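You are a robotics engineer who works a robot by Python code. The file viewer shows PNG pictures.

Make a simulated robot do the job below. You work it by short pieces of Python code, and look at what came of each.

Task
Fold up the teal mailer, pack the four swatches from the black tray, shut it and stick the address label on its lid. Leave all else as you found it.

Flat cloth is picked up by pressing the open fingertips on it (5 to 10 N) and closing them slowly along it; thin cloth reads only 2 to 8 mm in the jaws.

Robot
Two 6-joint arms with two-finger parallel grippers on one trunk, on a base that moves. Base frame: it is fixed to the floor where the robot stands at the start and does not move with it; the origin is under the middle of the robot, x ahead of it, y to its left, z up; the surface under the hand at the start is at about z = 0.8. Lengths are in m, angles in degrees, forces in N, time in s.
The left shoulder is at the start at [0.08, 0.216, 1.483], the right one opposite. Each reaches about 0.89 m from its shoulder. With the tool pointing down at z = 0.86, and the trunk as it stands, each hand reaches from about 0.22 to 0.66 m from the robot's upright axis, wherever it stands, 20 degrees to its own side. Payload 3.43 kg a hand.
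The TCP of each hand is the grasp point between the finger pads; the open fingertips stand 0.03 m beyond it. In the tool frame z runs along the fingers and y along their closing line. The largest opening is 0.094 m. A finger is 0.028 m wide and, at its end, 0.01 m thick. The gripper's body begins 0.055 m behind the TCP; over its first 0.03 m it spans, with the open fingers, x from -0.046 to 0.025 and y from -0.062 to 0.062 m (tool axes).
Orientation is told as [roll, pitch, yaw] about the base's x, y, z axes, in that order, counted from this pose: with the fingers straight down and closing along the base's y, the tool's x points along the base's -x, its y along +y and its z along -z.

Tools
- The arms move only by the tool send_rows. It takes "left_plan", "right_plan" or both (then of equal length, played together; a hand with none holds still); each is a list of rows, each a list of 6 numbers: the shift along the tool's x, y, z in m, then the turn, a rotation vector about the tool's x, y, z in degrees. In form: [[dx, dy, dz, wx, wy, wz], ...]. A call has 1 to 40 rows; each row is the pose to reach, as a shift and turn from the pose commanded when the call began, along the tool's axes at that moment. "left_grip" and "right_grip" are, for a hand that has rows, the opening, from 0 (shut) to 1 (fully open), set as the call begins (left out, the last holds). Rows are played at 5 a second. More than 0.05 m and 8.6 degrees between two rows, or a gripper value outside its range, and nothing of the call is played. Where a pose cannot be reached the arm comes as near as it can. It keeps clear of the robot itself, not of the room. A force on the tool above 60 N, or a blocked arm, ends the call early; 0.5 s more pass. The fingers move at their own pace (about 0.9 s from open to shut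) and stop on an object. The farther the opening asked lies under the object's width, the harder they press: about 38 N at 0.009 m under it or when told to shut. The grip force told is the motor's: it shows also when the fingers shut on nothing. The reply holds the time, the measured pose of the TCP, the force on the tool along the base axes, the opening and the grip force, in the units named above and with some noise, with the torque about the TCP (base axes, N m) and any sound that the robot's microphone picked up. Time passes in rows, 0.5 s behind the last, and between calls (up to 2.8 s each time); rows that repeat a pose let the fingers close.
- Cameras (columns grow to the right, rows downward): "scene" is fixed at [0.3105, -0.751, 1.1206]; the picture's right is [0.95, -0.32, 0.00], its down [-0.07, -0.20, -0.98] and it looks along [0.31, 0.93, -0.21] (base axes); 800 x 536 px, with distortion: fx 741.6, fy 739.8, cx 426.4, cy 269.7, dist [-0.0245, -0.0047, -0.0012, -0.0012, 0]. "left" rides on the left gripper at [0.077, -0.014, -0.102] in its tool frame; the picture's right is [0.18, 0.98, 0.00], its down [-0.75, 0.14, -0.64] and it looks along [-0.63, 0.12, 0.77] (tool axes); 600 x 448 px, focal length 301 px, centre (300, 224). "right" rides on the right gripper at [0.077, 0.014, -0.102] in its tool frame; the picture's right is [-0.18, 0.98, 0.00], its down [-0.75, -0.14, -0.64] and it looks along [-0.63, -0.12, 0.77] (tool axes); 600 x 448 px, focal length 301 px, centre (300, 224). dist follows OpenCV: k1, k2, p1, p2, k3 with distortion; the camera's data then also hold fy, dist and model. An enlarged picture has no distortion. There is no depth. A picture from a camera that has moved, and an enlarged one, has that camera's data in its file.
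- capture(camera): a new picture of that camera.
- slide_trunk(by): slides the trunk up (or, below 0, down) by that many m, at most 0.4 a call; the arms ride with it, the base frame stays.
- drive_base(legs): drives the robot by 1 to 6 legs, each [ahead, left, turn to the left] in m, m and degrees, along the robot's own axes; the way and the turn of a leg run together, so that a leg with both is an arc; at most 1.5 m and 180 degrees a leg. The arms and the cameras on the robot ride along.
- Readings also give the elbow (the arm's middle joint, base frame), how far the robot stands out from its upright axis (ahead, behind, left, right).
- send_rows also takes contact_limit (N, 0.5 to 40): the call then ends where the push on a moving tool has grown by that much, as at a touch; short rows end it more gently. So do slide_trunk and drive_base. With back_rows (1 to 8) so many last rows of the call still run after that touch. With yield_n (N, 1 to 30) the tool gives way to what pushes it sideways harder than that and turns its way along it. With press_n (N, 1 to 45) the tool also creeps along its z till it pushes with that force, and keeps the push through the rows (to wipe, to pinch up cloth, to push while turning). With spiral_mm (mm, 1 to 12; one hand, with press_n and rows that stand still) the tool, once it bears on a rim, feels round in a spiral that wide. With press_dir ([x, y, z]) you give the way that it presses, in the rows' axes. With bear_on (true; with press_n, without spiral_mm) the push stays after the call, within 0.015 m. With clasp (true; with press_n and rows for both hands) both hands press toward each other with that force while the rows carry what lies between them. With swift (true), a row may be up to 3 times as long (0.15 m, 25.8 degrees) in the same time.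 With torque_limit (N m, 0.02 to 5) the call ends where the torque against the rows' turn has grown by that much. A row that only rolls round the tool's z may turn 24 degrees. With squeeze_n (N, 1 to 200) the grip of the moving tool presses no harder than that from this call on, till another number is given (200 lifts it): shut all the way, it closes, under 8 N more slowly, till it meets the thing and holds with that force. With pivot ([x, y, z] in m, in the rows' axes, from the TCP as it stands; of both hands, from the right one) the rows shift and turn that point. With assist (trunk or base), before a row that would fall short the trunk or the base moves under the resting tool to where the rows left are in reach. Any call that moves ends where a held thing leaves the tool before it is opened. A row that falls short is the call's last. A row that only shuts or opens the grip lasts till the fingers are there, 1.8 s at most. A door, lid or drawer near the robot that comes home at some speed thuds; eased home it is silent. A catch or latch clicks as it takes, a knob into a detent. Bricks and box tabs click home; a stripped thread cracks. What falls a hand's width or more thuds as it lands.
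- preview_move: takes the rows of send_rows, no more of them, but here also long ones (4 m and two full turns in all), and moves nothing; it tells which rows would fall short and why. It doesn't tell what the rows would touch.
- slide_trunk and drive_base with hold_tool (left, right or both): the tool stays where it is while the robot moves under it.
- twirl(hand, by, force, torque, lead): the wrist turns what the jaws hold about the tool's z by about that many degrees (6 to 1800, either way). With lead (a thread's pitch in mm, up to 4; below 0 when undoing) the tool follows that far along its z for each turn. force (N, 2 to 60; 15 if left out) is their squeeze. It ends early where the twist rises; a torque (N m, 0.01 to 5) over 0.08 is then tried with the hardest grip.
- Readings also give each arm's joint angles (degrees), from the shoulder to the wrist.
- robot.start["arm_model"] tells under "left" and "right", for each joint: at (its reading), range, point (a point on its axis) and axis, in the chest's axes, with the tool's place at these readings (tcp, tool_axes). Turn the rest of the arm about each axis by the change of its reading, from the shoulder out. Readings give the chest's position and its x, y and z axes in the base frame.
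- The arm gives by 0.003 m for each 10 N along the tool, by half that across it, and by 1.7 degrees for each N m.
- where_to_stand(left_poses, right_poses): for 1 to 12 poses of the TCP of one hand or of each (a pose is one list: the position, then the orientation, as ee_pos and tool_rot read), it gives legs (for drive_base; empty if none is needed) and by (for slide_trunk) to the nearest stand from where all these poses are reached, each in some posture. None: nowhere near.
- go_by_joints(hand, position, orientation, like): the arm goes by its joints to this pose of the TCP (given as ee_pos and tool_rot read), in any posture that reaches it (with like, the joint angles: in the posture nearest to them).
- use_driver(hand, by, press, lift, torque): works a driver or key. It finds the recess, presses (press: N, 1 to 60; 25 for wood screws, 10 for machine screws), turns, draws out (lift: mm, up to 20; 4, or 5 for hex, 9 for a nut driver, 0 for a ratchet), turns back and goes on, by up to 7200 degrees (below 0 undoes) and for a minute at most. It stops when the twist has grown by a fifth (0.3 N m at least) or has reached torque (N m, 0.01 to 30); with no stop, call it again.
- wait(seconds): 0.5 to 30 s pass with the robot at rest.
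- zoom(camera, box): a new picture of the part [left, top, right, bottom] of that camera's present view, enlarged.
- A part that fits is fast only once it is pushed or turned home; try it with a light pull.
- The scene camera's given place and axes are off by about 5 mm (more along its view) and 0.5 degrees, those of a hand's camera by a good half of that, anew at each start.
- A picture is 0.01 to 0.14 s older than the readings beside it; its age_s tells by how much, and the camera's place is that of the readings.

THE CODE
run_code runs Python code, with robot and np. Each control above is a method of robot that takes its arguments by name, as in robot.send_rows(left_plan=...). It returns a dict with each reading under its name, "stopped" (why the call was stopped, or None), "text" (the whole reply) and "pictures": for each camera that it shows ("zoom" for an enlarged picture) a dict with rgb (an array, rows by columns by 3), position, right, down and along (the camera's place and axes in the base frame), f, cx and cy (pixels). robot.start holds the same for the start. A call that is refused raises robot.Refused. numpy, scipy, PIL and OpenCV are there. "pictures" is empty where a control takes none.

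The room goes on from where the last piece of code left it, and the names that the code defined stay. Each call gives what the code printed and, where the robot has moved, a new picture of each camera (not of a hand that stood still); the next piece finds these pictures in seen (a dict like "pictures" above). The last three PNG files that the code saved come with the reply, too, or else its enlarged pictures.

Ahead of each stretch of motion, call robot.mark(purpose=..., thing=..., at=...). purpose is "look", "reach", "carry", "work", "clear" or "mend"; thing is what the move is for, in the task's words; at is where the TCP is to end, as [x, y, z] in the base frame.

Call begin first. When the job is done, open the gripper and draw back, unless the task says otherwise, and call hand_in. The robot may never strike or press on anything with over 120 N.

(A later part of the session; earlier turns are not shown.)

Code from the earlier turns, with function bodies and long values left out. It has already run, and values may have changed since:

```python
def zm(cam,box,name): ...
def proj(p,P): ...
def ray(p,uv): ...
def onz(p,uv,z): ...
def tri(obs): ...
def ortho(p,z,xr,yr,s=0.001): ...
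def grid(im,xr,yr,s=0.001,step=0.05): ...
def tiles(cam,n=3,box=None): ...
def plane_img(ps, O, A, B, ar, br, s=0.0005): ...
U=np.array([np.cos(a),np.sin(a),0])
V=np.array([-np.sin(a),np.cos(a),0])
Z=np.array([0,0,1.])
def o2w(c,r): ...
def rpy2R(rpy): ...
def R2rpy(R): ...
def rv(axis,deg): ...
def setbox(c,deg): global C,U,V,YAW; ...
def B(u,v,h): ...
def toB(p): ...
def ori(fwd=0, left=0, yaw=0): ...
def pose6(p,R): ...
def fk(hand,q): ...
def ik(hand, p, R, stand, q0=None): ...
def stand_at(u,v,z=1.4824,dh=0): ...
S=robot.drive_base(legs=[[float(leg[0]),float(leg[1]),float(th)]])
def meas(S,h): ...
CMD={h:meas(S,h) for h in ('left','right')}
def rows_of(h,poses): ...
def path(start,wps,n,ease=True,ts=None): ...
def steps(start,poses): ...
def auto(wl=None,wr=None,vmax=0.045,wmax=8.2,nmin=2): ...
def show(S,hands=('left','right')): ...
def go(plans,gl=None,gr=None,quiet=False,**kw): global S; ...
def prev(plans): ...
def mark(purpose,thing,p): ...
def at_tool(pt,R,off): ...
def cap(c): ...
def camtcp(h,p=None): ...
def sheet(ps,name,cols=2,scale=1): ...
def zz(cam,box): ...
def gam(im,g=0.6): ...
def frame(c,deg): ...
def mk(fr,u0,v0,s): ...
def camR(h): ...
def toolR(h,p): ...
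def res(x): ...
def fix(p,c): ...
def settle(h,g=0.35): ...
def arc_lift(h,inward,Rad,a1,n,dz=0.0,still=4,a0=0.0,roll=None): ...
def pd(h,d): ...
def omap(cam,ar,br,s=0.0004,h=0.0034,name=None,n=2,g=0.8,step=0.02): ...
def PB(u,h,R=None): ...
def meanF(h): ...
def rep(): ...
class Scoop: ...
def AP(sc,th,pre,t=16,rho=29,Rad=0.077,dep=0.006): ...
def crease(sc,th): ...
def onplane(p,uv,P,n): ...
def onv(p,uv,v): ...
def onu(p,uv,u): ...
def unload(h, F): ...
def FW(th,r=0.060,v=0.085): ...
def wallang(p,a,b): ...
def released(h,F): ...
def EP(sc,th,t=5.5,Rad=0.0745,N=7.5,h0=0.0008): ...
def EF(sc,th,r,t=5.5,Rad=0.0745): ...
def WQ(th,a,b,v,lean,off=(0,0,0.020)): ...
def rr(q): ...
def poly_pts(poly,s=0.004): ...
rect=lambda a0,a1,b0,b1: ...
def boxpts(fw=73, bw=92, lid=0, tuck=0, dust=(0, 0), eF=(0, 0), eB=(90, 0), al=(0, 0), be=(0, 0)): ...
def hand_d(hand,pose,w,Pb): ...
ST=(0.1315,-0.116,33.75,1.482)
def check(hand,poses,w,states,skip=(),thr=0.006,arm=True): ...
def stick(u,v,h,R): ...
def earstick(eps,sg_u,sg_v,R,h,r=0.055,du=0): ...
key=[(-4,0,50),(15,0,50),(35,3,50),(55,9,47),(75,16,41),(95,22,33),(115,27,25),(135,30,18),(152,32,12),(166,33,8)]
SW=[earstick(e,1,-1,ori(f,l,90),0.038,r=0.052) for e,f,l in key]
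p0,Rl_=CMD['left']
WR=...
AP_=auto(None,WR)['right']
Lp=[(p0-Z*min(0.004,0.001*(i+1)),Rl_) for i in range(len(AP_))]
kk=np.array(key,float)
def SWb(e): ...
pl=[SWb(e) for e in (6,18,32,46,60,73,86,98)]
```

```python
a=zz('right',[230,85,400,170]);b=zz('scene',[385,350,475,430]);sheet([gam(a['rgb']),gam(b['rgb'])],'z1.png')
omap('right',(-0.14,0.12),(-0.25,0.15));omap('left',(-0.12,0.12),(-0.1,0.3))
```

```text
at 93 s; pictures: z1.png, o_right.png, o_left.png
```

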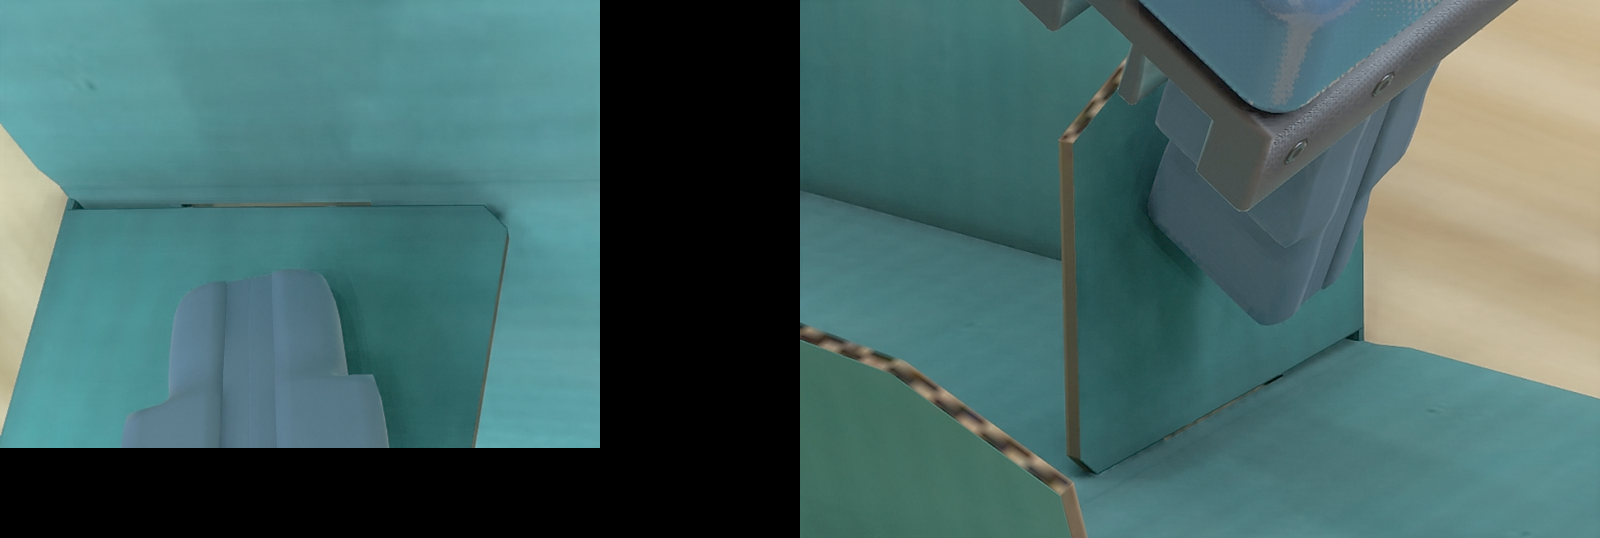

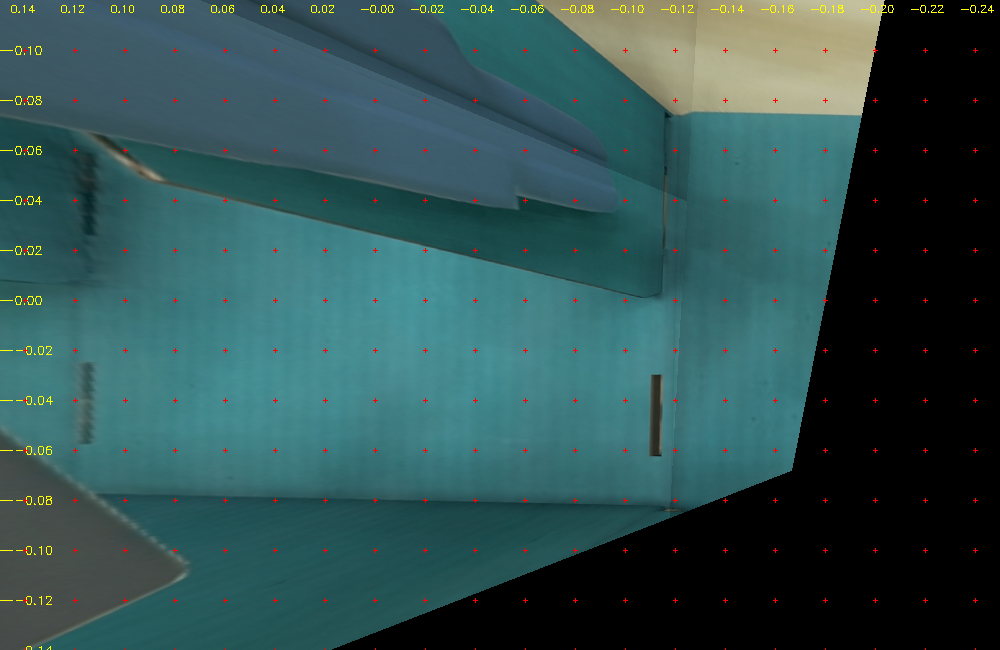

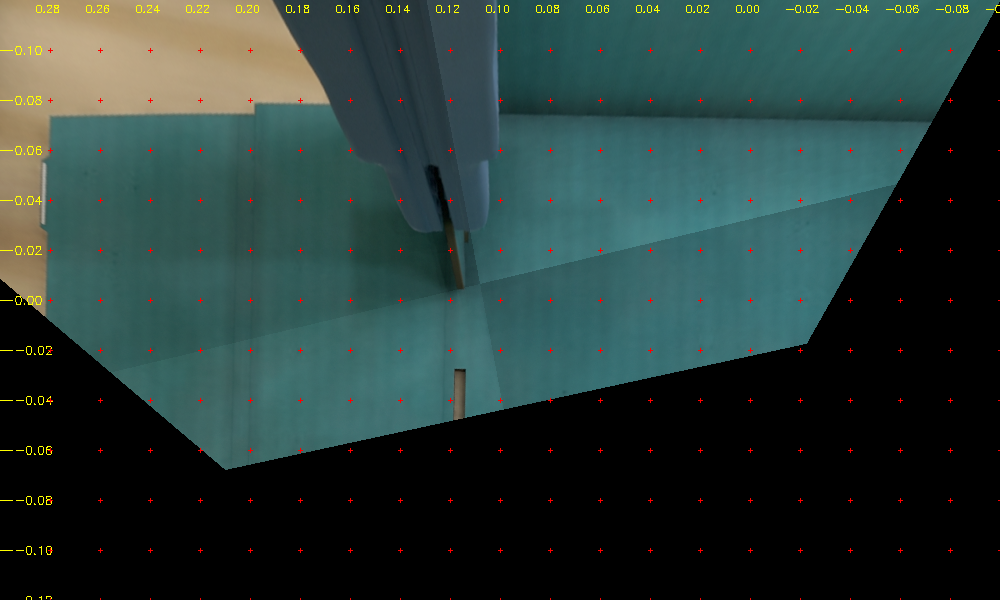

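```python
setbox(B(-0.0025,0.001,0),YAW-1.3)
def about(pose,P,axis,deg):
    Q=rv(axis,deg);return (P+Q@(pose[0]-P),Q@pose[1])
L0=CMD['left']
def LE(a,roll=0,dz=0):
    q=about(L0,B(0.079,0,0.0025),V,a);q=about(q,B(0,0.1202,0.001),U,roll);return (q[0]+dz*Z,q[1])
print(toB(LE(5)[0])-toB(L0[0]))
Rp=[SWb(92),SWb(92),SWb(96)]+[SWb(e) for e in (108,120,132,143,153,160,160)]
Lp=[LE(2.5,0.3),LE(5,0.6)];Lp+=[Lp[-1]]*(len(Rp)-2)
go({'left':Lp,'right':Rp})
omap('right',(-0.14,0.12),(-0.25,0.15));omap('left',(-0.12,0.12),(-0.1,0.3))
```

```text
[ 0.0057 -0.      0.0061]
left tcp [0.0099 0.1152 0.0742] cmd [0.0121 0.1146 0.0708] dR 1.1 F [-0.9  2.6 12.3] T [-0.05 -0.66  0.16] w 0.0021 g 38.7
right tcp [ 0.0317 -0.0768  0.0616] cmd [ 0.0319 -0.077   0.0629] dR 0.4 F [-0.2  0.5  0.4] T [ 0.02 -0.02 -0.02] w 0.0 g 28.6
t 94.9 stopped: None ["left joints allow a turn about the tool's z of: [210.0, -130.0]", "right joints allow a turn about the tool's z of: [250.0, -90.0]", 'stops so far: 3, the hardest at 87 N']
at 95 s; pictures: scene, right, left, o_right.png, o_left.png
```

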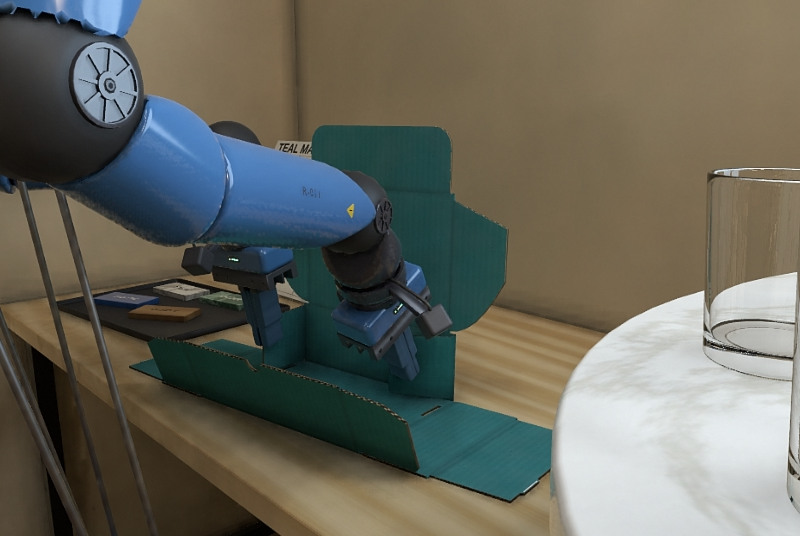

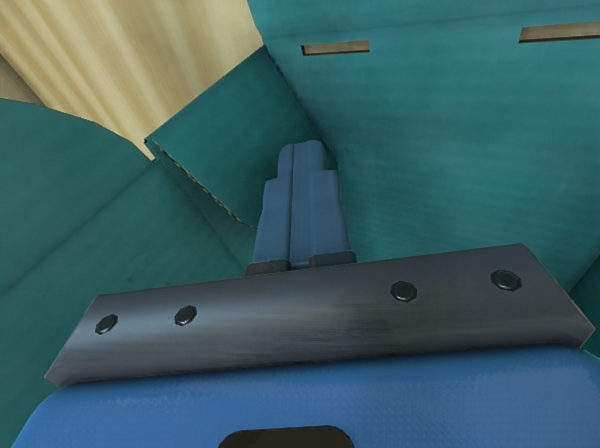

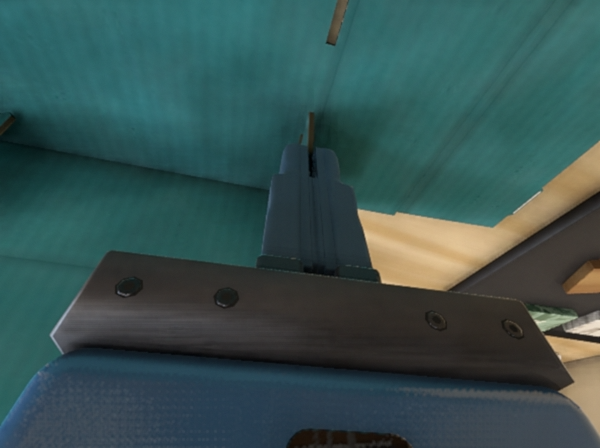

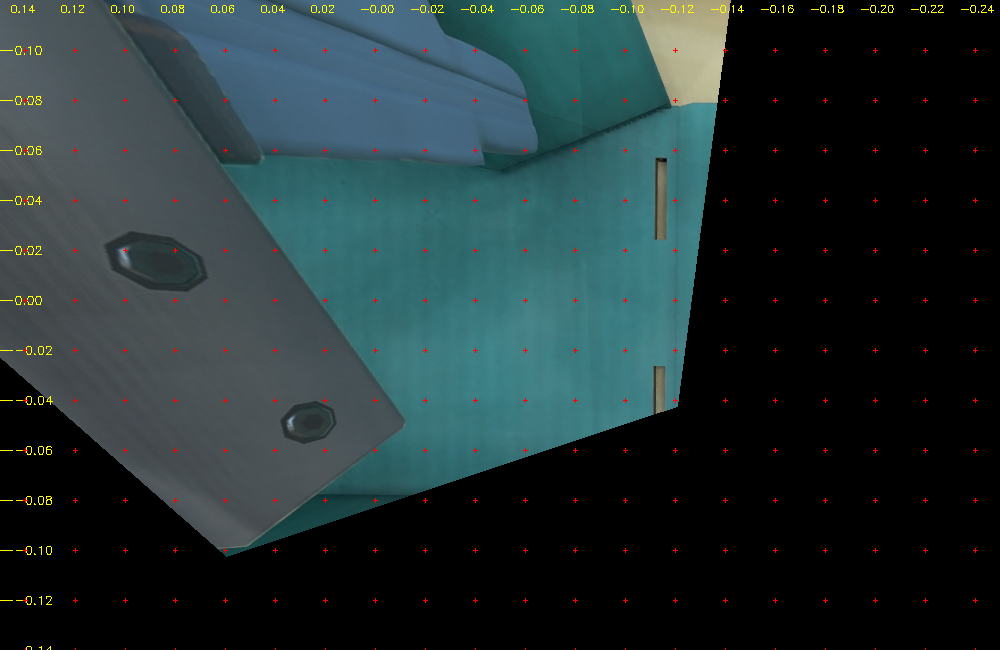

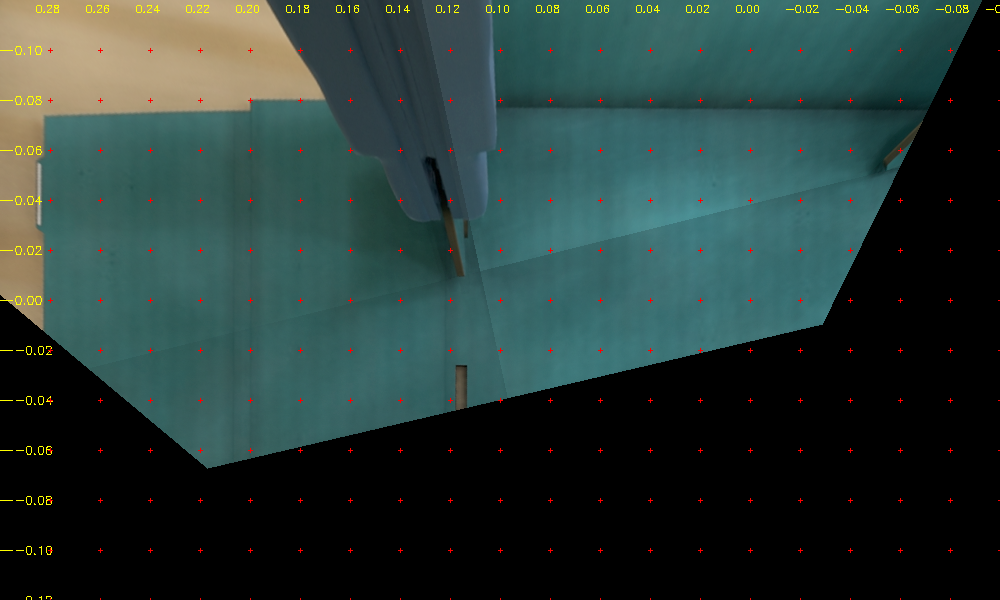

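```python
def SWf(e,sv=-1,yaw=90):
    f=np.interp(e,[0,60,110,160],[16,12,4,-6]);l=np.interp(e,[0,90,160],[14,10,4])*(-sv)
    return earstick(e,-1,sv,ori(f,l,yaw),0.030,r=np.interp(e,[0,40,160],[0.058,0.05,0.052]),du=np.interp(e,[-10,20,70,120,160],[-0.0085,-0.003,-0.005,-0.012,-0.015]))
Rp=[SWb(166),SWb(173),SWb(173)]
W2=[SWb(150),SWb(120),stick(0.005,-0.142,0.04,ori(20,24,90)),stick(-0.04,-0.208,0.036,ori(17,18,90)),stick(-0.098,-0.214,0.032,ori(16,15,90)),stick(-0.112,-0.195,0.030,ori(16,14,90)),SWf(-6)]
Rp+=path(Rp[-1],W2,15);print(steps(CMD['right'],Rp))
check('right',Rp[3:],0.0,dict(bw=88,eB=(90,85)),skip=('backearR',),thr=0.004)
check('right',[SWf(e) for e in range(0,161,20)],0.0,[dict(bw=88,eB=(90,84),eF=(0,e),fw=np.interp(e,[0,20,70,120,160],[73,83,80,67,62])) for e in range(0,161,20)],skip=('frontearR',),thr=0.004)
Lp=[LE(5,0.6)]*8+[LE(5,1.0)]+[LE(5,1.4)]*(len(Rp)-9)
pl={'left':Lp,'right':Rp};prev(pl)
```

```text
(np.float64(0.029107401506385615), np.float64(4.441454668883248))
14 [-0.114 -0.18   0.058] ['f-1-frontearR 0']
right hand would fall short: row 11, 12, 13, 14, 15, 16, 17, 18 (row 11: the arm would meet the robot's body; short by 0.02 m and 2.0 degrees; no clear posture reaches the last pose from here; it does with the base 0.1 m ahead and 0.0 to the left; it does with the tool turned by [-12.0, -7.0, -4.0] degrees about the base axes; with assist the robot looks for a place from which the rows are in reach)
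at 95 s; pictures: scene
```

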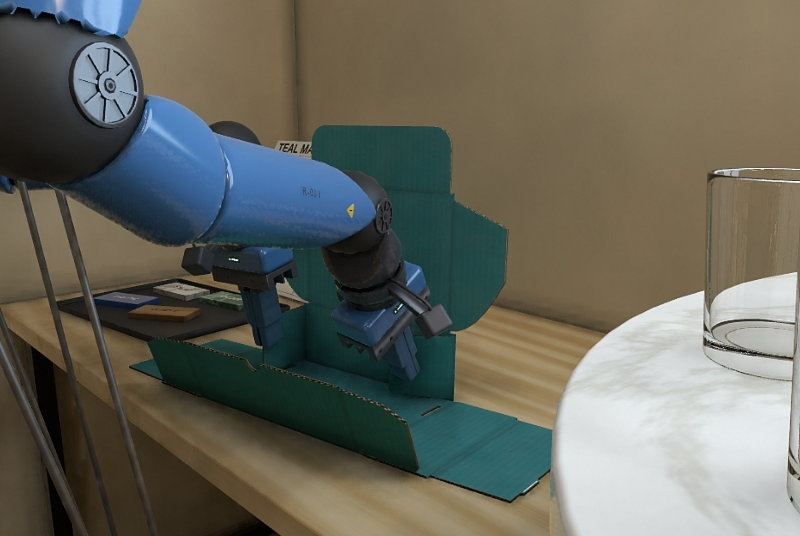

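```python
def pv(h,poses):
    r=robot.preview_move(**{h+'_plan':rows_of(h,poses)});t=r['text'];return 'ok' if t.startswith('every') else t[:150]
for f,l in ((8,0),(8,5),(4,5),(0,0),(8,-6),(14,-6)):
    ps=[stick(0.005,-0.142,0.04,ori(12,14,90)),stick(-0.098,-0.214,0.032,ori(f,l,90)),stick(-0.115,-0.175,0.032,ori(f,l,90))]
    print(f,l,pv('right',ps),ik('right',*ps[1],ST)[0].round())
for u,f,l in ((0.04,15,20),(0.04,5,20),(0.04,0,20),(0.04,0,15),(0.0,0,20)):
    ps=[stick(u,-0.29,0.008,ori(f,l,0))]
    print(u,f,l,pv('right',ps),ik('right',*ps[0],ST)[0].round())
```

```text
8 0 right hand would fall short: row 2 (row 2: the arm would meet the robot's body; short by 0.037 m and 5.0 degrees; another posture of the arm reaches t [  24.  -30.    0.  111.    4.  -74. -116.]
8 5 right hand would fall short: row 2, 3 (row 2: the arm would meet the robot's body; short by 0.051 m and 4.0 degrees; no clear posture reaches the last [  31.  -29.    0.  110.    9.  -78. -123.]
4 5 right hand would fall short: row 2, 3 (row 2: the arm would meet the robot's body; short by 0.04 m and 4.0 degrees; no clear posture reaches the last  [  28.  -27.    0.  110.    6.  -82. -120.]
0 0 ok [  20.  -26.    0.  109.    0.  -83. -111.]
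8 -6 ok [  16.  -32.    0.  112.   -4.  -71. -106.]
14 -6 right hand would fall short: row 2 (row 2: the arm would meet the robot's body; short by 0.029 m and 5.0 degrees; another posture of the arm reaches t [  19.  -35.    0.  112.   -1.  -62. -111.]
0.04 15 20 ok [ 40.  -1.   0.  80.  25. -81. -43.]
0.04 5 20 ok [ 36.   4.   0.  75.  19. -88. -39.]
0.04 0 20 ok [ 35.   7.   0.  72.  16. -91. -37.]
0.04 0 15 ok [ 32.   5.   0.  76.  13. -89. -34.]
0.0 0 20 ok [ 38.   1.   0.  78.  15. -93. -40.]
at 95 s; pictures: scene
```

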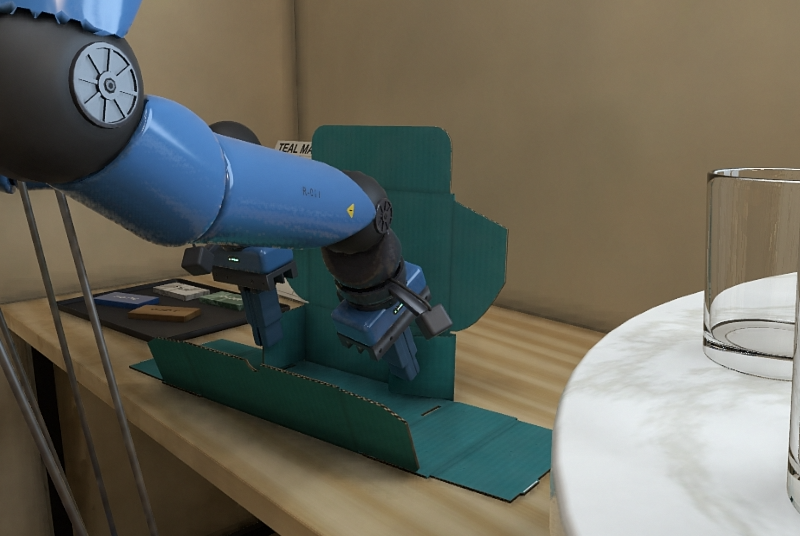

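```python
def SWf(e,sv=-1,yaw=90):
    f=np.interp(e,[0,60,110,160],[8,8,3,-6]);l=np.interp(e,[0,40,90,160],[-7,-4,3,3])*(-sv)
    return earstick(e,-1,sv,ori(f,l,yaw),0.030,r=np.interp(e,[0,40,160],[0.058,0.05,0.052]),du=np.interp(e,[-10,20,70,120,160],[-0.0085,-0.004,-0.005,-0.012,-0.015]))
Rp=[SWb(166),SWb(173),SWb(173)]
W2=[SWb(150),SWb(120),stick(0.005,-0.145,0.04,ori(15,14,90)),stick(-0.05,-0.212,0.036,ori(8,-4,90)),stick(-0.10,-0.221,0.032,ori(7,-9,90)),stick(-0.119,-0.20,0.030,ori(8,-8,90)),stick(-0.118,-0.176,0.030,ori(8,-7,90))]
Rp+=path(Rp[-1],W2,15);print(steps(CMD['right'],Rp))
check('right',Rp[3:],0.0,dict(bw=88,eB=(90,85)),skip=('backearR',),thr=0.003)
Lp=[LE(5,0.6)]*8+[LE(5,1.0)]+[LE(5,1.4)]*(len(Rp)-9)
pl={'left':Lp,'right':Rp};print(pv('right',Rp+[SWf(e) for e in range(0,161,20)]))
```

```text
(np.float64(0.030785356699292346), np.float64(5.809941729864721))
ok
at 95 s; pictures: scene
```

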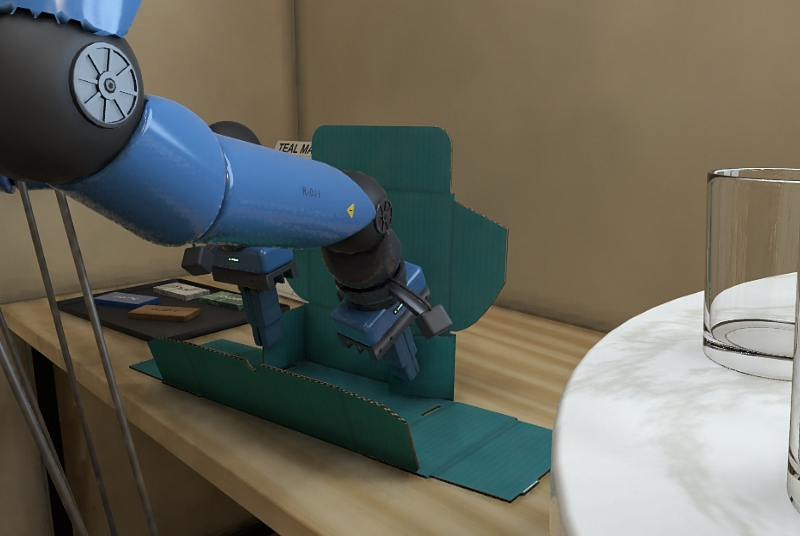

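```python
mark('work','fold in the right back and front ears of the teal mailer',SWf(45)[0])
Rp2=Rp+[SWf(e) for e in (-5,8,20,33,46)];Lp2=Lp+[Lp[-1]]*5
go({'left':Lp2,'right':Rp2})
omap('right',(-0.14,0.12),(-0.25,0.15))
```

```text
left tcp [0.0114 0.1146 0.0741] cmd [0.0121 0.1136 0.0707] dR 2.0 F [ 0.   5.5 12.2] T [-0.32 -0.67  0.4 ] w 0.002 g 37.9
right tcp [-0.0667 -0.1641  0.06  ] cmd [-0.0646 -0.1634  0.0597] dR 0.5 F [-4.  -5.6  1.4] T [-0.06  0.03 -0.02] w 0.0 g 28.0
t 99.9 stopped: None ["left joints allow a turn about the tool's z of: [210.0, -130.0]", "right joints allow a turn about the tool's z of: [260.0, -80.0]", 'stops so far: 3, the hardest at 87 N']
at 100 s; pictures: scene, right, o_right.png
```

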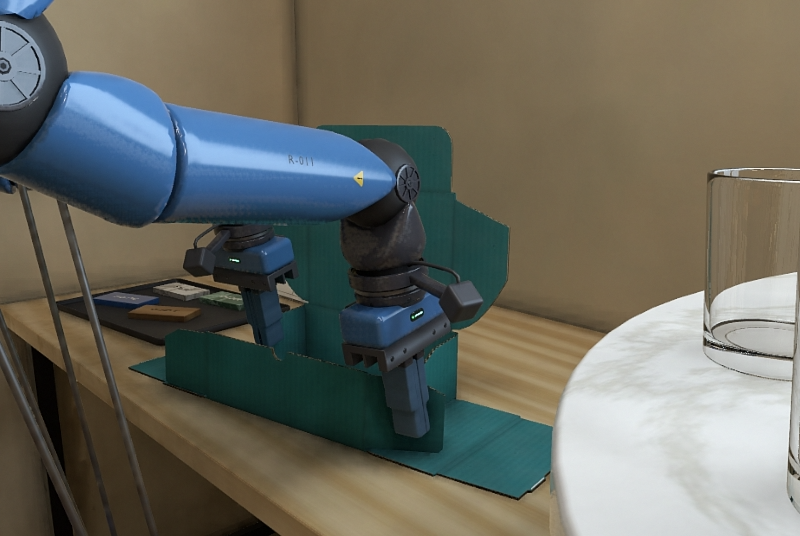

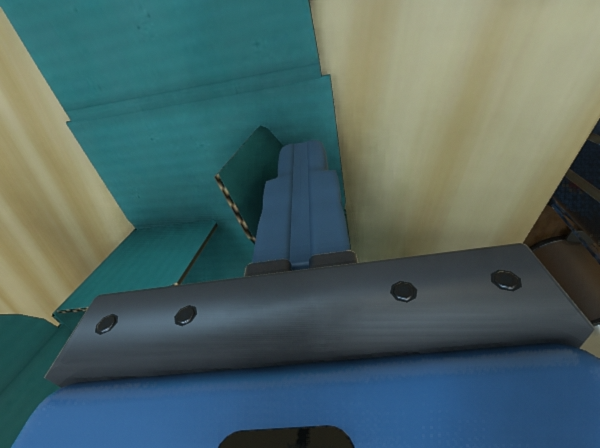

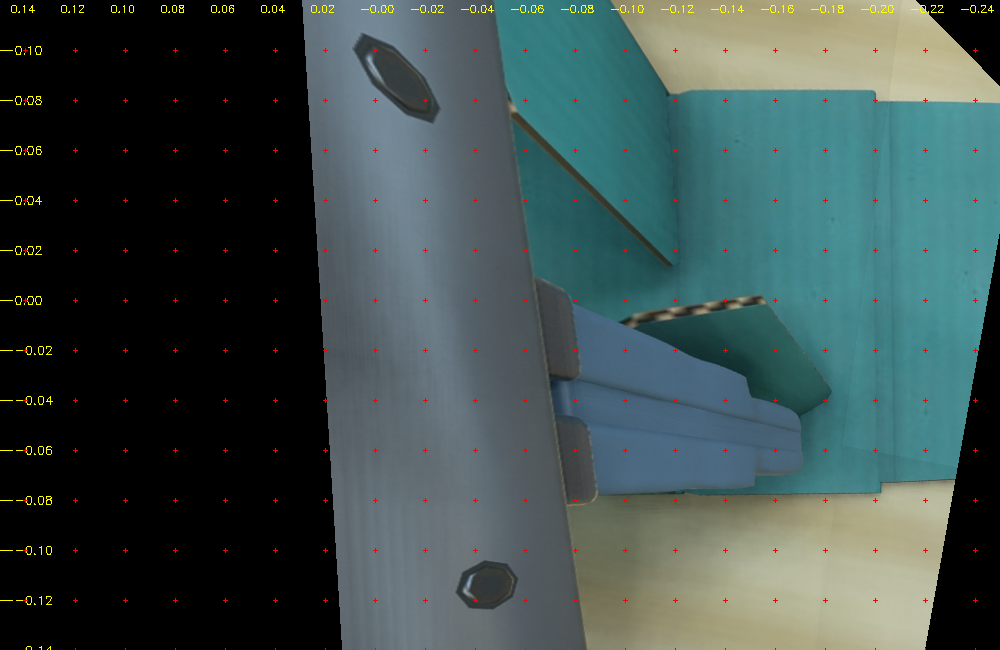

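```python
setbox(B(0.002,0,0),YAW+0.6)
def SWf(e,sv=-1,yaw=90):
    f=np.interp(e,[0,60,110,160],[12,13,4,-6]);l=np.interp(e,[0,40,90,160],[-4,2,8,4])*(-sv)
    return earstick(e,-1,sv,ori(f,l,yaw),0.019,r=np.interp(e,[0,40,90,160],[0.062,0.062,0.056,0.054]),du=np.interp(e,[-10,20,70,120,160],[-0.005,0,0,-0.007,-0.010]))
Rp=[SWf(e) for e in (38,48,60,73,86,100,114,128,140,150,150)];print(steps(CMD['right'],Rp),pv('right',Rp))
mark('work','fold in the right front ear of the teal mailer',Rp[-1][0])
go({'right':Rp});show(S,['left'])
omap('right',(-0.14,0.12),(-0.25,0.15))
```

```text
(np.float64(0.01994382637039435), np.float64(6.745735688187234)) ok
right tcp [-0.0448 -0.0821  0.047 ] cmd [-0.044  -0.0808  0.0488] dR 0.3 F [0.7 1.3 1.1] T [ 0.03 -0.02 -0.02] w 0.0 g 29.0
t 102.7 stopped: None ["right joints allow a turn about the tool's z of: [250.0, -90.0]", 'stops so far: 3, the hardest at 87 N']
left tcp [0.0109 0.1146 0.0741] cmd [0.0113 0.1135 0.0707] dR 1.8 F [-0.1  2.5 13.4] T [-0.23 -0.68  0.23] w 0.002 g 37.6
t 102.7 stopped: None ["right joints allow a turn about the tool's z of: [250.0, -90.0]", 'stops so far: 3, the hardest at 87 N']
at 103 s; pictures: scene, right, o_right.png
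```

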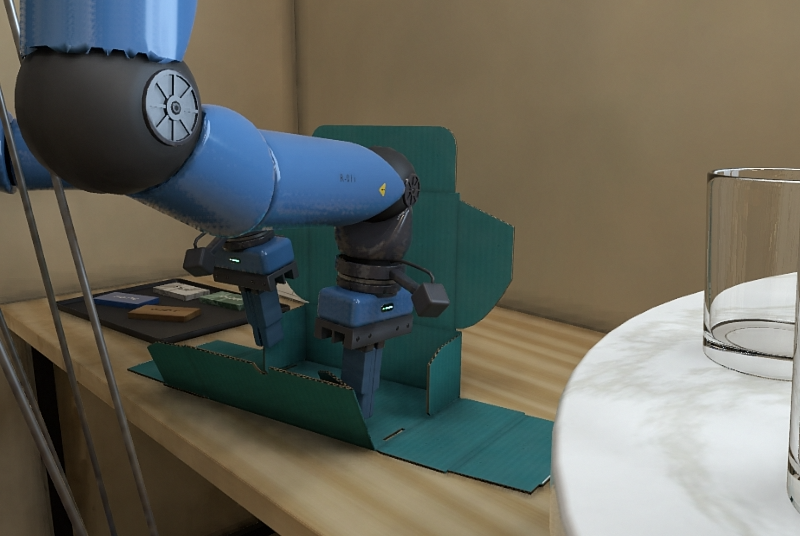

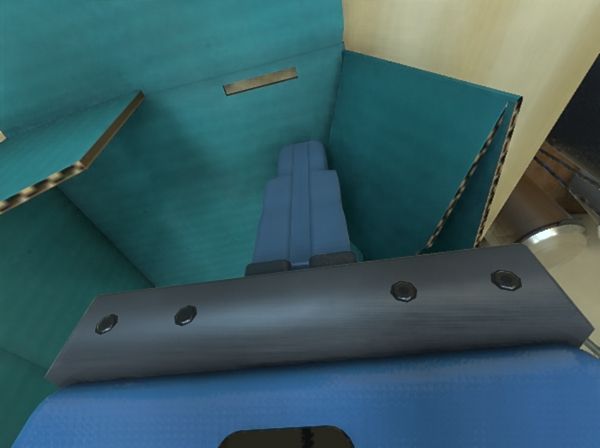

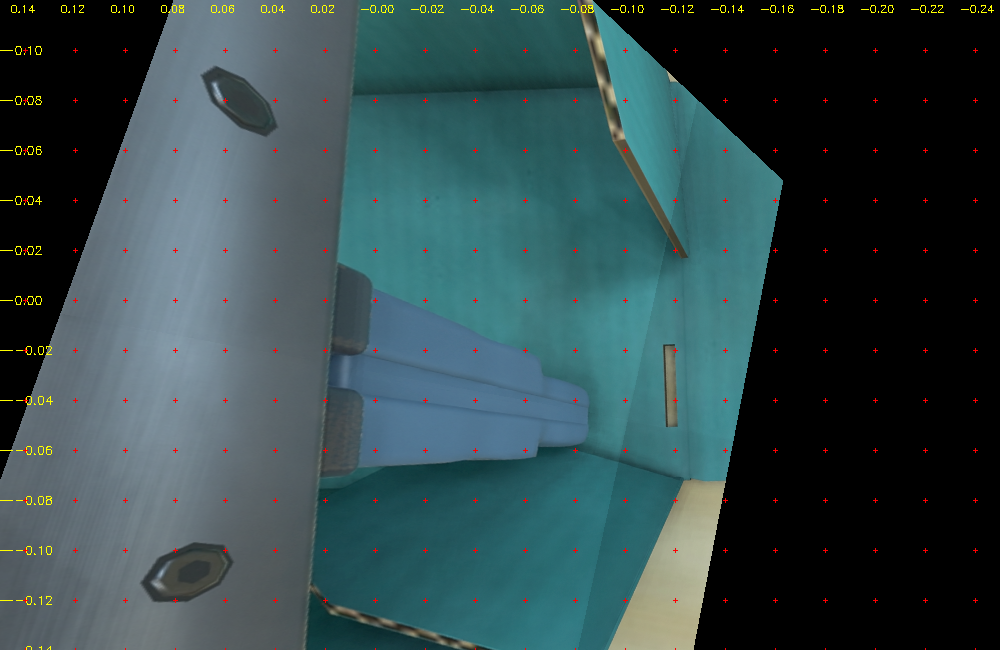

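```python
Lbase=LE(5,0)
exitp=[SWf(e) for e in (135,115,95)]
setbox(B(0.0045,-0.003,0),YAW+1.9)
def LR(roll): return about(Lbase,B(0,0.1202,0.001),U,roll)
IE=[0,0.010,0.03]
def RS(u,v,h,f,l): return at_tool(B(u,v,h),ori(f,l,0),IE)
W2=[stick(-0.012,-0.16,0.035,ori(5,8,78)),stick(0.02,-0.24,0.065,ori(-2,10,35)),RS(0.04,-0.293,0.05,-6,13),RS(0.04,-0.292,0.016,-8,15)]
Rp=exitp+path(exitp[-1],W2,15);print(steps(CMD['right'],Rp))
check('right',Rp[3:],0.0,dict(bw=89,eB=(90,84),eF=(0,80),al=(0,11)),thr=0.003)
Lp=[LR(r) for r in np.interp(np.arange(len(Rp)),[0,5,13],[1.4,0,-4.8])]
pl={'left':Lp,'right':Rp};prev(pl)
```

```text
(np.float64(0.025921969923133673), np.float64(8.140225033583246))
0 [-0.028 -0.142  0.055] ['f+1-frontearR -2', 'f-1-frontearR -3']
every row is in reach
at 103 s; pictures: scene
```

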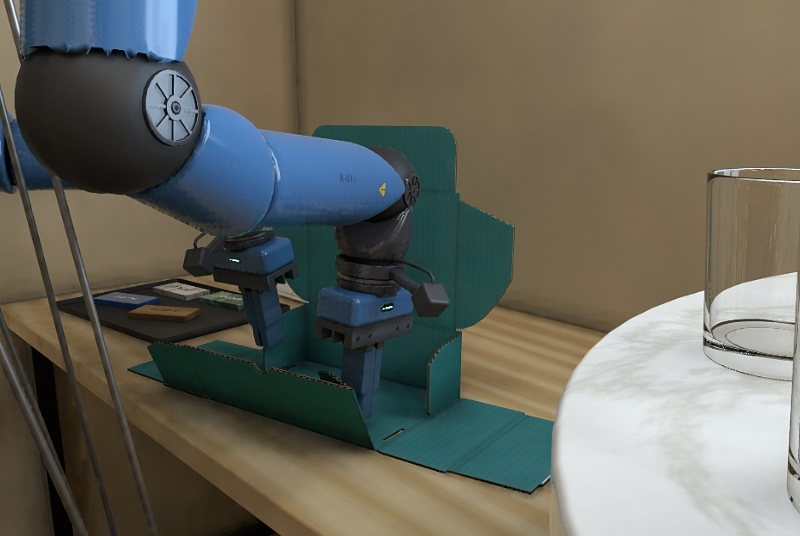

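```python
mark('reach','right side wall of the teal mailer',Rp[-1][0])
go(pl);print(settle('right',0.5))
pz=fix(zz('scene',[360,320,580,500]),'scene');sheet([pz,zz('right',[200,60,440,240])],'z1.png')
```

```text
left tcp [0.0112 0.1232 0.0736] cmd [0.0108 0.1238 0.0708] dR 2.0 F [ 0.5 -3.1 12.9] T [ 0.97 -0.62 -0.22] w 0.0021 g 37.5
right tcp [ 0.0431 -0.3081  0.0401] cmd [ 0.0442 -0.3093  0.0421] dR 0.3 F [ 0.5 -0.3  0. ] T [-0.01 -0.01  0.01] w 0.0 g 28.5
t 106.8 stopped: None ["left joints allow a turn about the tool's z of: [200.0, -130.0]", "right joints allow a turn about the tool's z of: [200.0, -130.0]", 'stops so far: 3, the hardest at 87 N']
[ 0.0438 -0.3081  0.0404]
at 107 s; pictures: scene, right, left, z1.png
```

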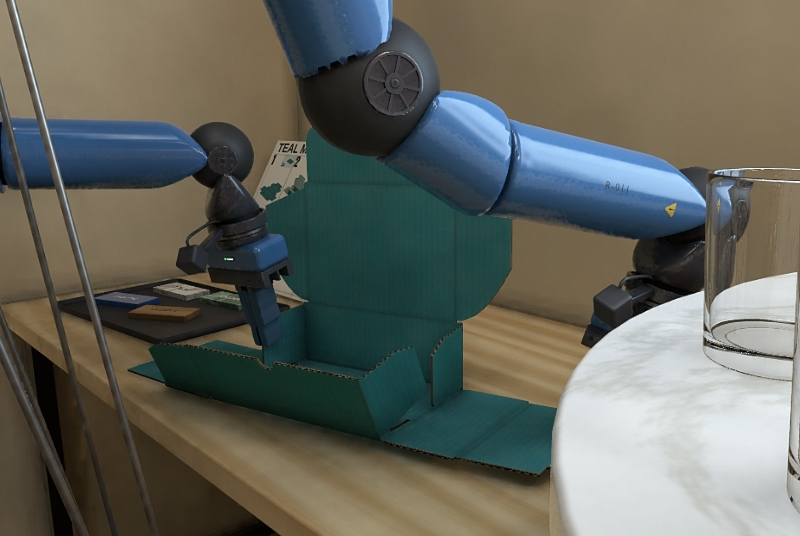

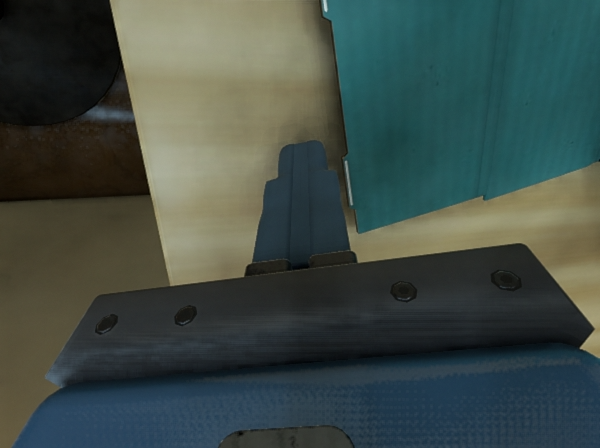

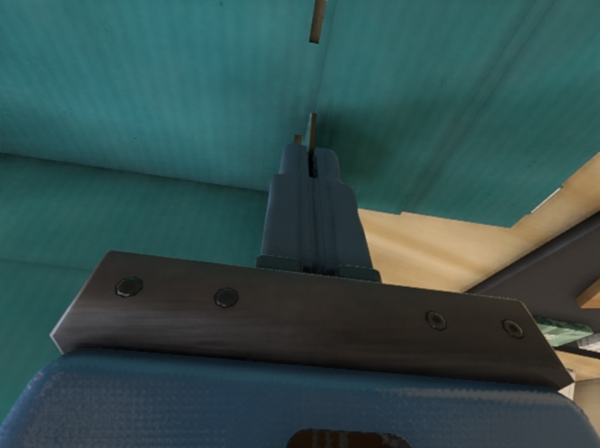

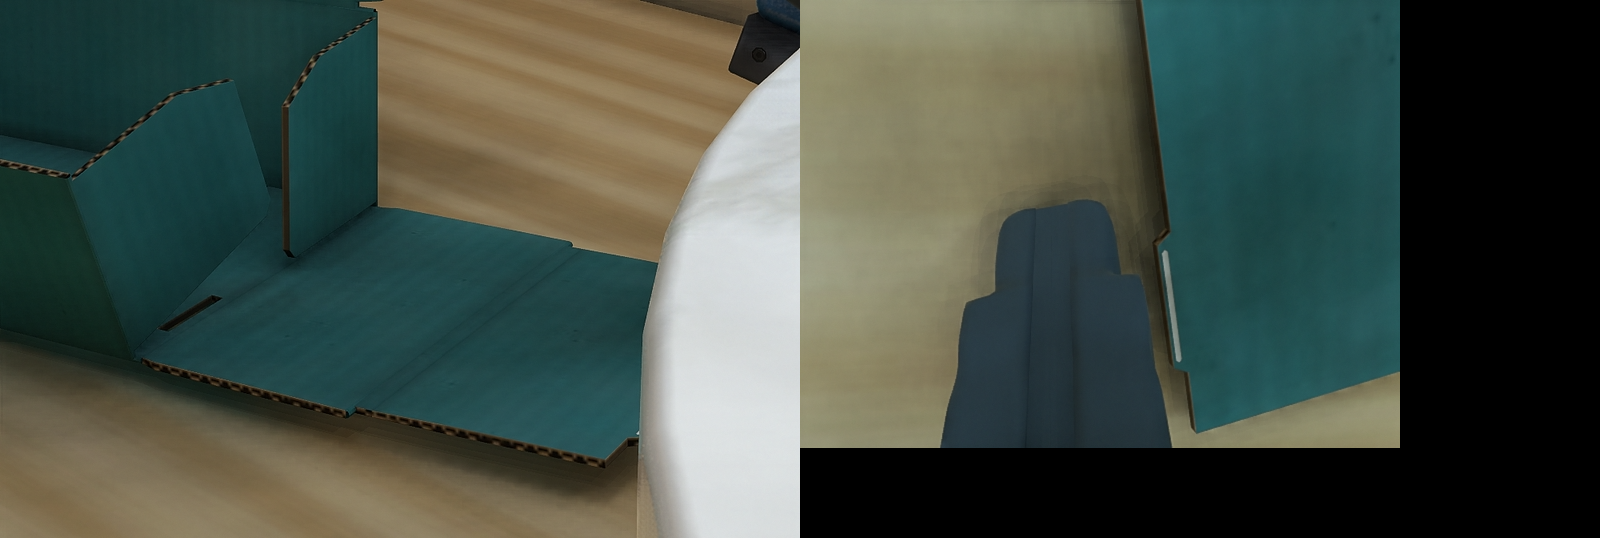

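```python
pq=fix(zz('right',[200,60,440,240]),'right')
print('inner front corner',onv(pz,(603,460),-0.2805),onu(pz,(603,460),-0.073),'outer',onv(pz,(350,412),-0.1986),'base',onv(pz,(143,361),-0.12))
A=onv(pz,(72,178),-0.117);Bb=onv(pz,(135,357),-0.117);print(A,Bb,np.degrees(np.arctan2(A[2]-Bb[2],-(A[0]-Bb[0]))))
A=onv(pz,(377,10),-0.117);Bb=onv(pz,(378,206),-0.117);print(A,Bb,np.degrees(np.arctan2(A[2]-Bb[2],(A[0]-Bb[0]))))
print('ear corner',onv(pz,(172,96),-0.117),onv(pz,(230,81),-0.117))
for hh in (0.015,0.02,0.025): print(hh,toB(onz(pq,(396,430),0.8+hh)),toB(onz(pq,(358,245),0.8+hh)),toB(onz(pq,(373,366),0.8+hh)))
p,R=meas(S,'right');print(toB(p+R@IE))
```

```text
inner front corner [-0.0575 -0.2805  0.0145] [-0.073  -0.2876  0.0233] outer [-0.065  -0.1986  0.0101] base [-0.067  -0.12    0.0072]
[-0.0979 -0.117   0.0796] [-0.0674 -0.117   0.008 ] 66.89539914463964
[ 0.0843 -0.117   0.0898] [ 0.0865 -0.117   0.0109] 91.57091136765597
ear corner [-0.0455 -0.117   0.0917] [-0.0123 -0.117   0.0879]
0.015 [ 0.0837 -0.2789  0.015 ] [ 0.0388 -0.2828  0.015 ] [ 0.066  -0.2826  0.015 ]
0.02 [ 0.0801 -0.2807  0.02  ] [ 0.0369 -0.2844  0.02  ] [ 0.063  -0.2842  0.02  ]
0.025 [ 0.0764 -0.2824  0.025 ] [ 0.0349 -0.286   0.025 ] [ 0.06   -0.2858  0.025 ]
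[ 0.0388 -0.2907  0.014 ]
at 107 s; pictures: 423_zoom.png
```

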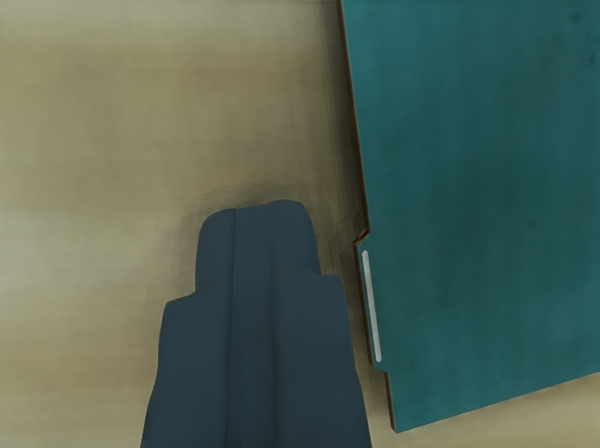

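```python
Lmore=LR(-6.8);Lmid=LR(-5.9)
Lback=[LR(r) for r in (-5,-3,-1,0.6)]
setbox(B(0.0045,-0.0025,0),YAW+2.2)
def RW(psi,ell,f,l,u=0.036,dep=0.011):
    a=np.radians(psi);lr=np.radians(l)
    return RS(u,-0.1202-ell*np.cos(a)+dep*np.sin(lr),0.001+ell*np.sin(a)-dep*np.cos(lr),f,l)
p,R=meas(S,'right');print(toB(p+R@IE))
Rp=[RS(0.036,-0.289,0.010,-6,16),RS(0.036,-0.286,0.0085,-5,16),RS(0.036,-0.281,0.0085,-5,16),RS(0.036,-0.276,0.009,-5,16),RS(0.036,-0.2735,0.011,-5,16),RW(11,0.158,-5,17),RW(15,0.157,-5,18),RW(20,0.156,-4,19),RW(26,0.155,-3,20),RW(26,0.155,-3,20)]
Lp=[Lmid,Lmore,Lmore,Lmore]+Lback+[Lback[-1]]*2
check('right',Rp,0.0,dict(bw=89,eB=(90,84),eF=(0,85),al=(0,60)),thr=0.003)
mark('work','raise the right side wall of the teal mailer',Rp[-1][0])
go({'left':Lp,'right':Rp})
pz=fix(zz('scene',[360,300,580,480]),'scene');sheet([pz,zz('right',[200,60,440,240])],'z1.png')
```

```text
[ 0.0232 -0.2893  0.014 ]
left tcp [0.0111 0.1196 0.0709] cmd [0.0109 0.1194 0.0709] dR 1.0 F [0.  3.6 7.5] T [-0.09 -0.45  0.28] w 0.0021 g 38.6
right tcp [ 0.0386 -0.2757  0.0836] cmd [ 0.0376 -0.2754  0.0833] dR 0.5 F [-0.3 -1.1 -1. ] T [-0.01 -0.03 -0.02] w 0.0 g 28.7
t 109.1 stopped: None ["left joints allow a turn about the tool's z of: [210.0, -130.0]", "right joints allow a turn about the tool's z of: [200.0, -130.0]", 'stops so far: 3, the hardest at 87 N']
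at 109 s; pictures: scene, right, left, z1.png
```

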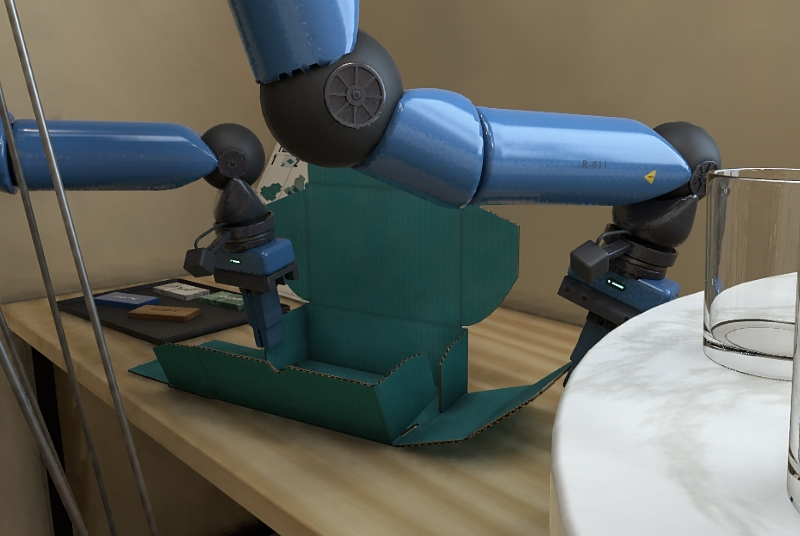

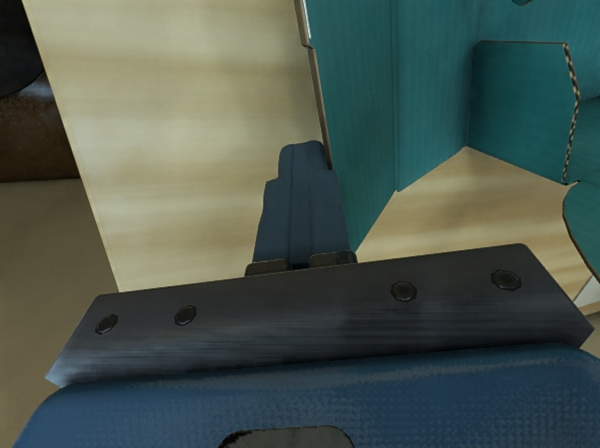

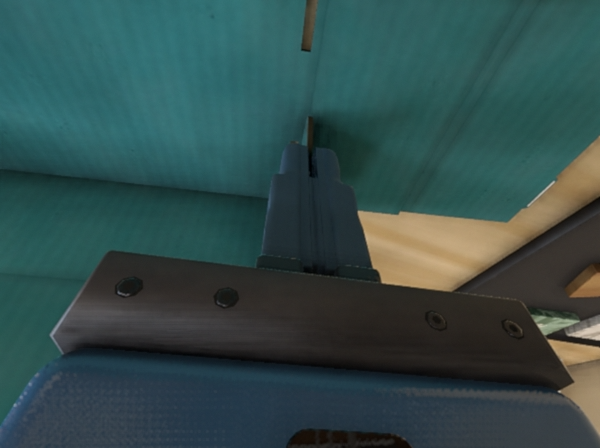

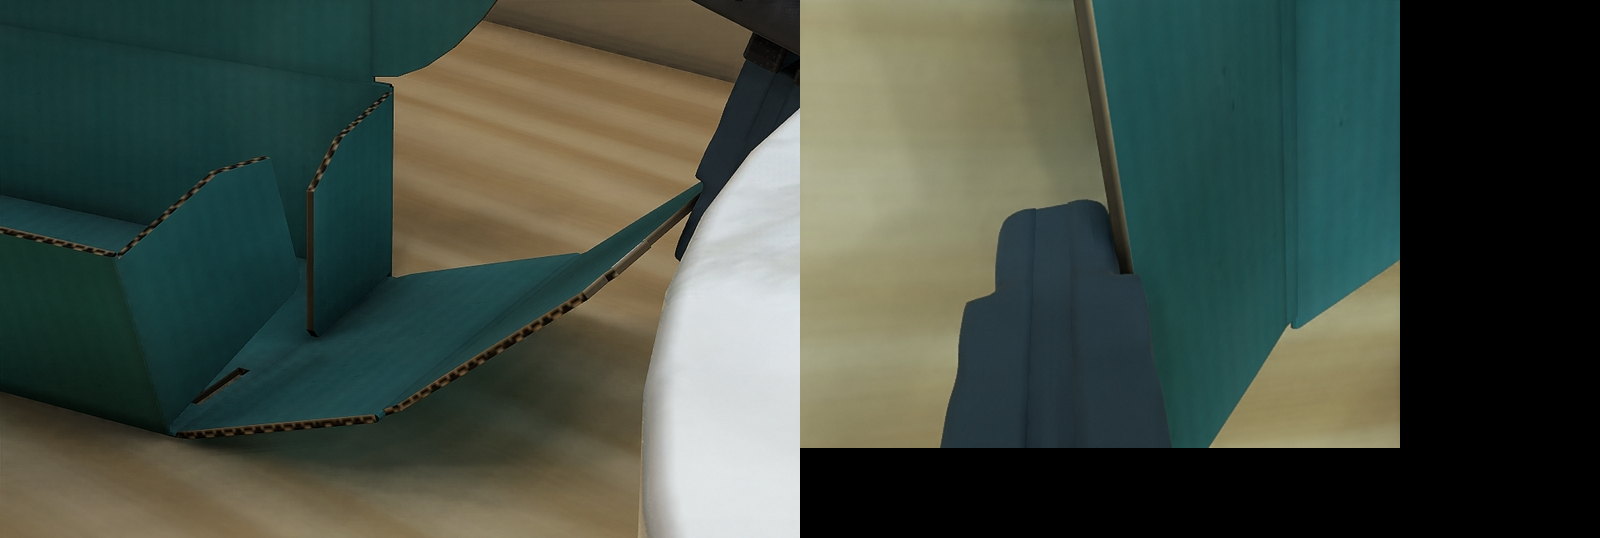

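```python
print('FR',toB(onz(pz,(178,432),0.8034)),'BR',toB(onz(pz,(392,275),0.8034)),'slot',toB(onz(pz,(192,404),0.8034)),toB(onz(pz,(245,370),0.8034)))
omap('left',(-0.12,0.12),(-0.1,0.3));omap('right',(-0.12,0.15),(-0.3,0.1))
```

```text
FR [-0.0701 -0.1246  0.0034] BR [ 0.0886 -0.1177  0.0034] slot [-0.0499 -0.1166  0.0034] [-0.0171 -0.1169  0.0034]
at 109 s; pictures: o_left.png, o_right.png
```

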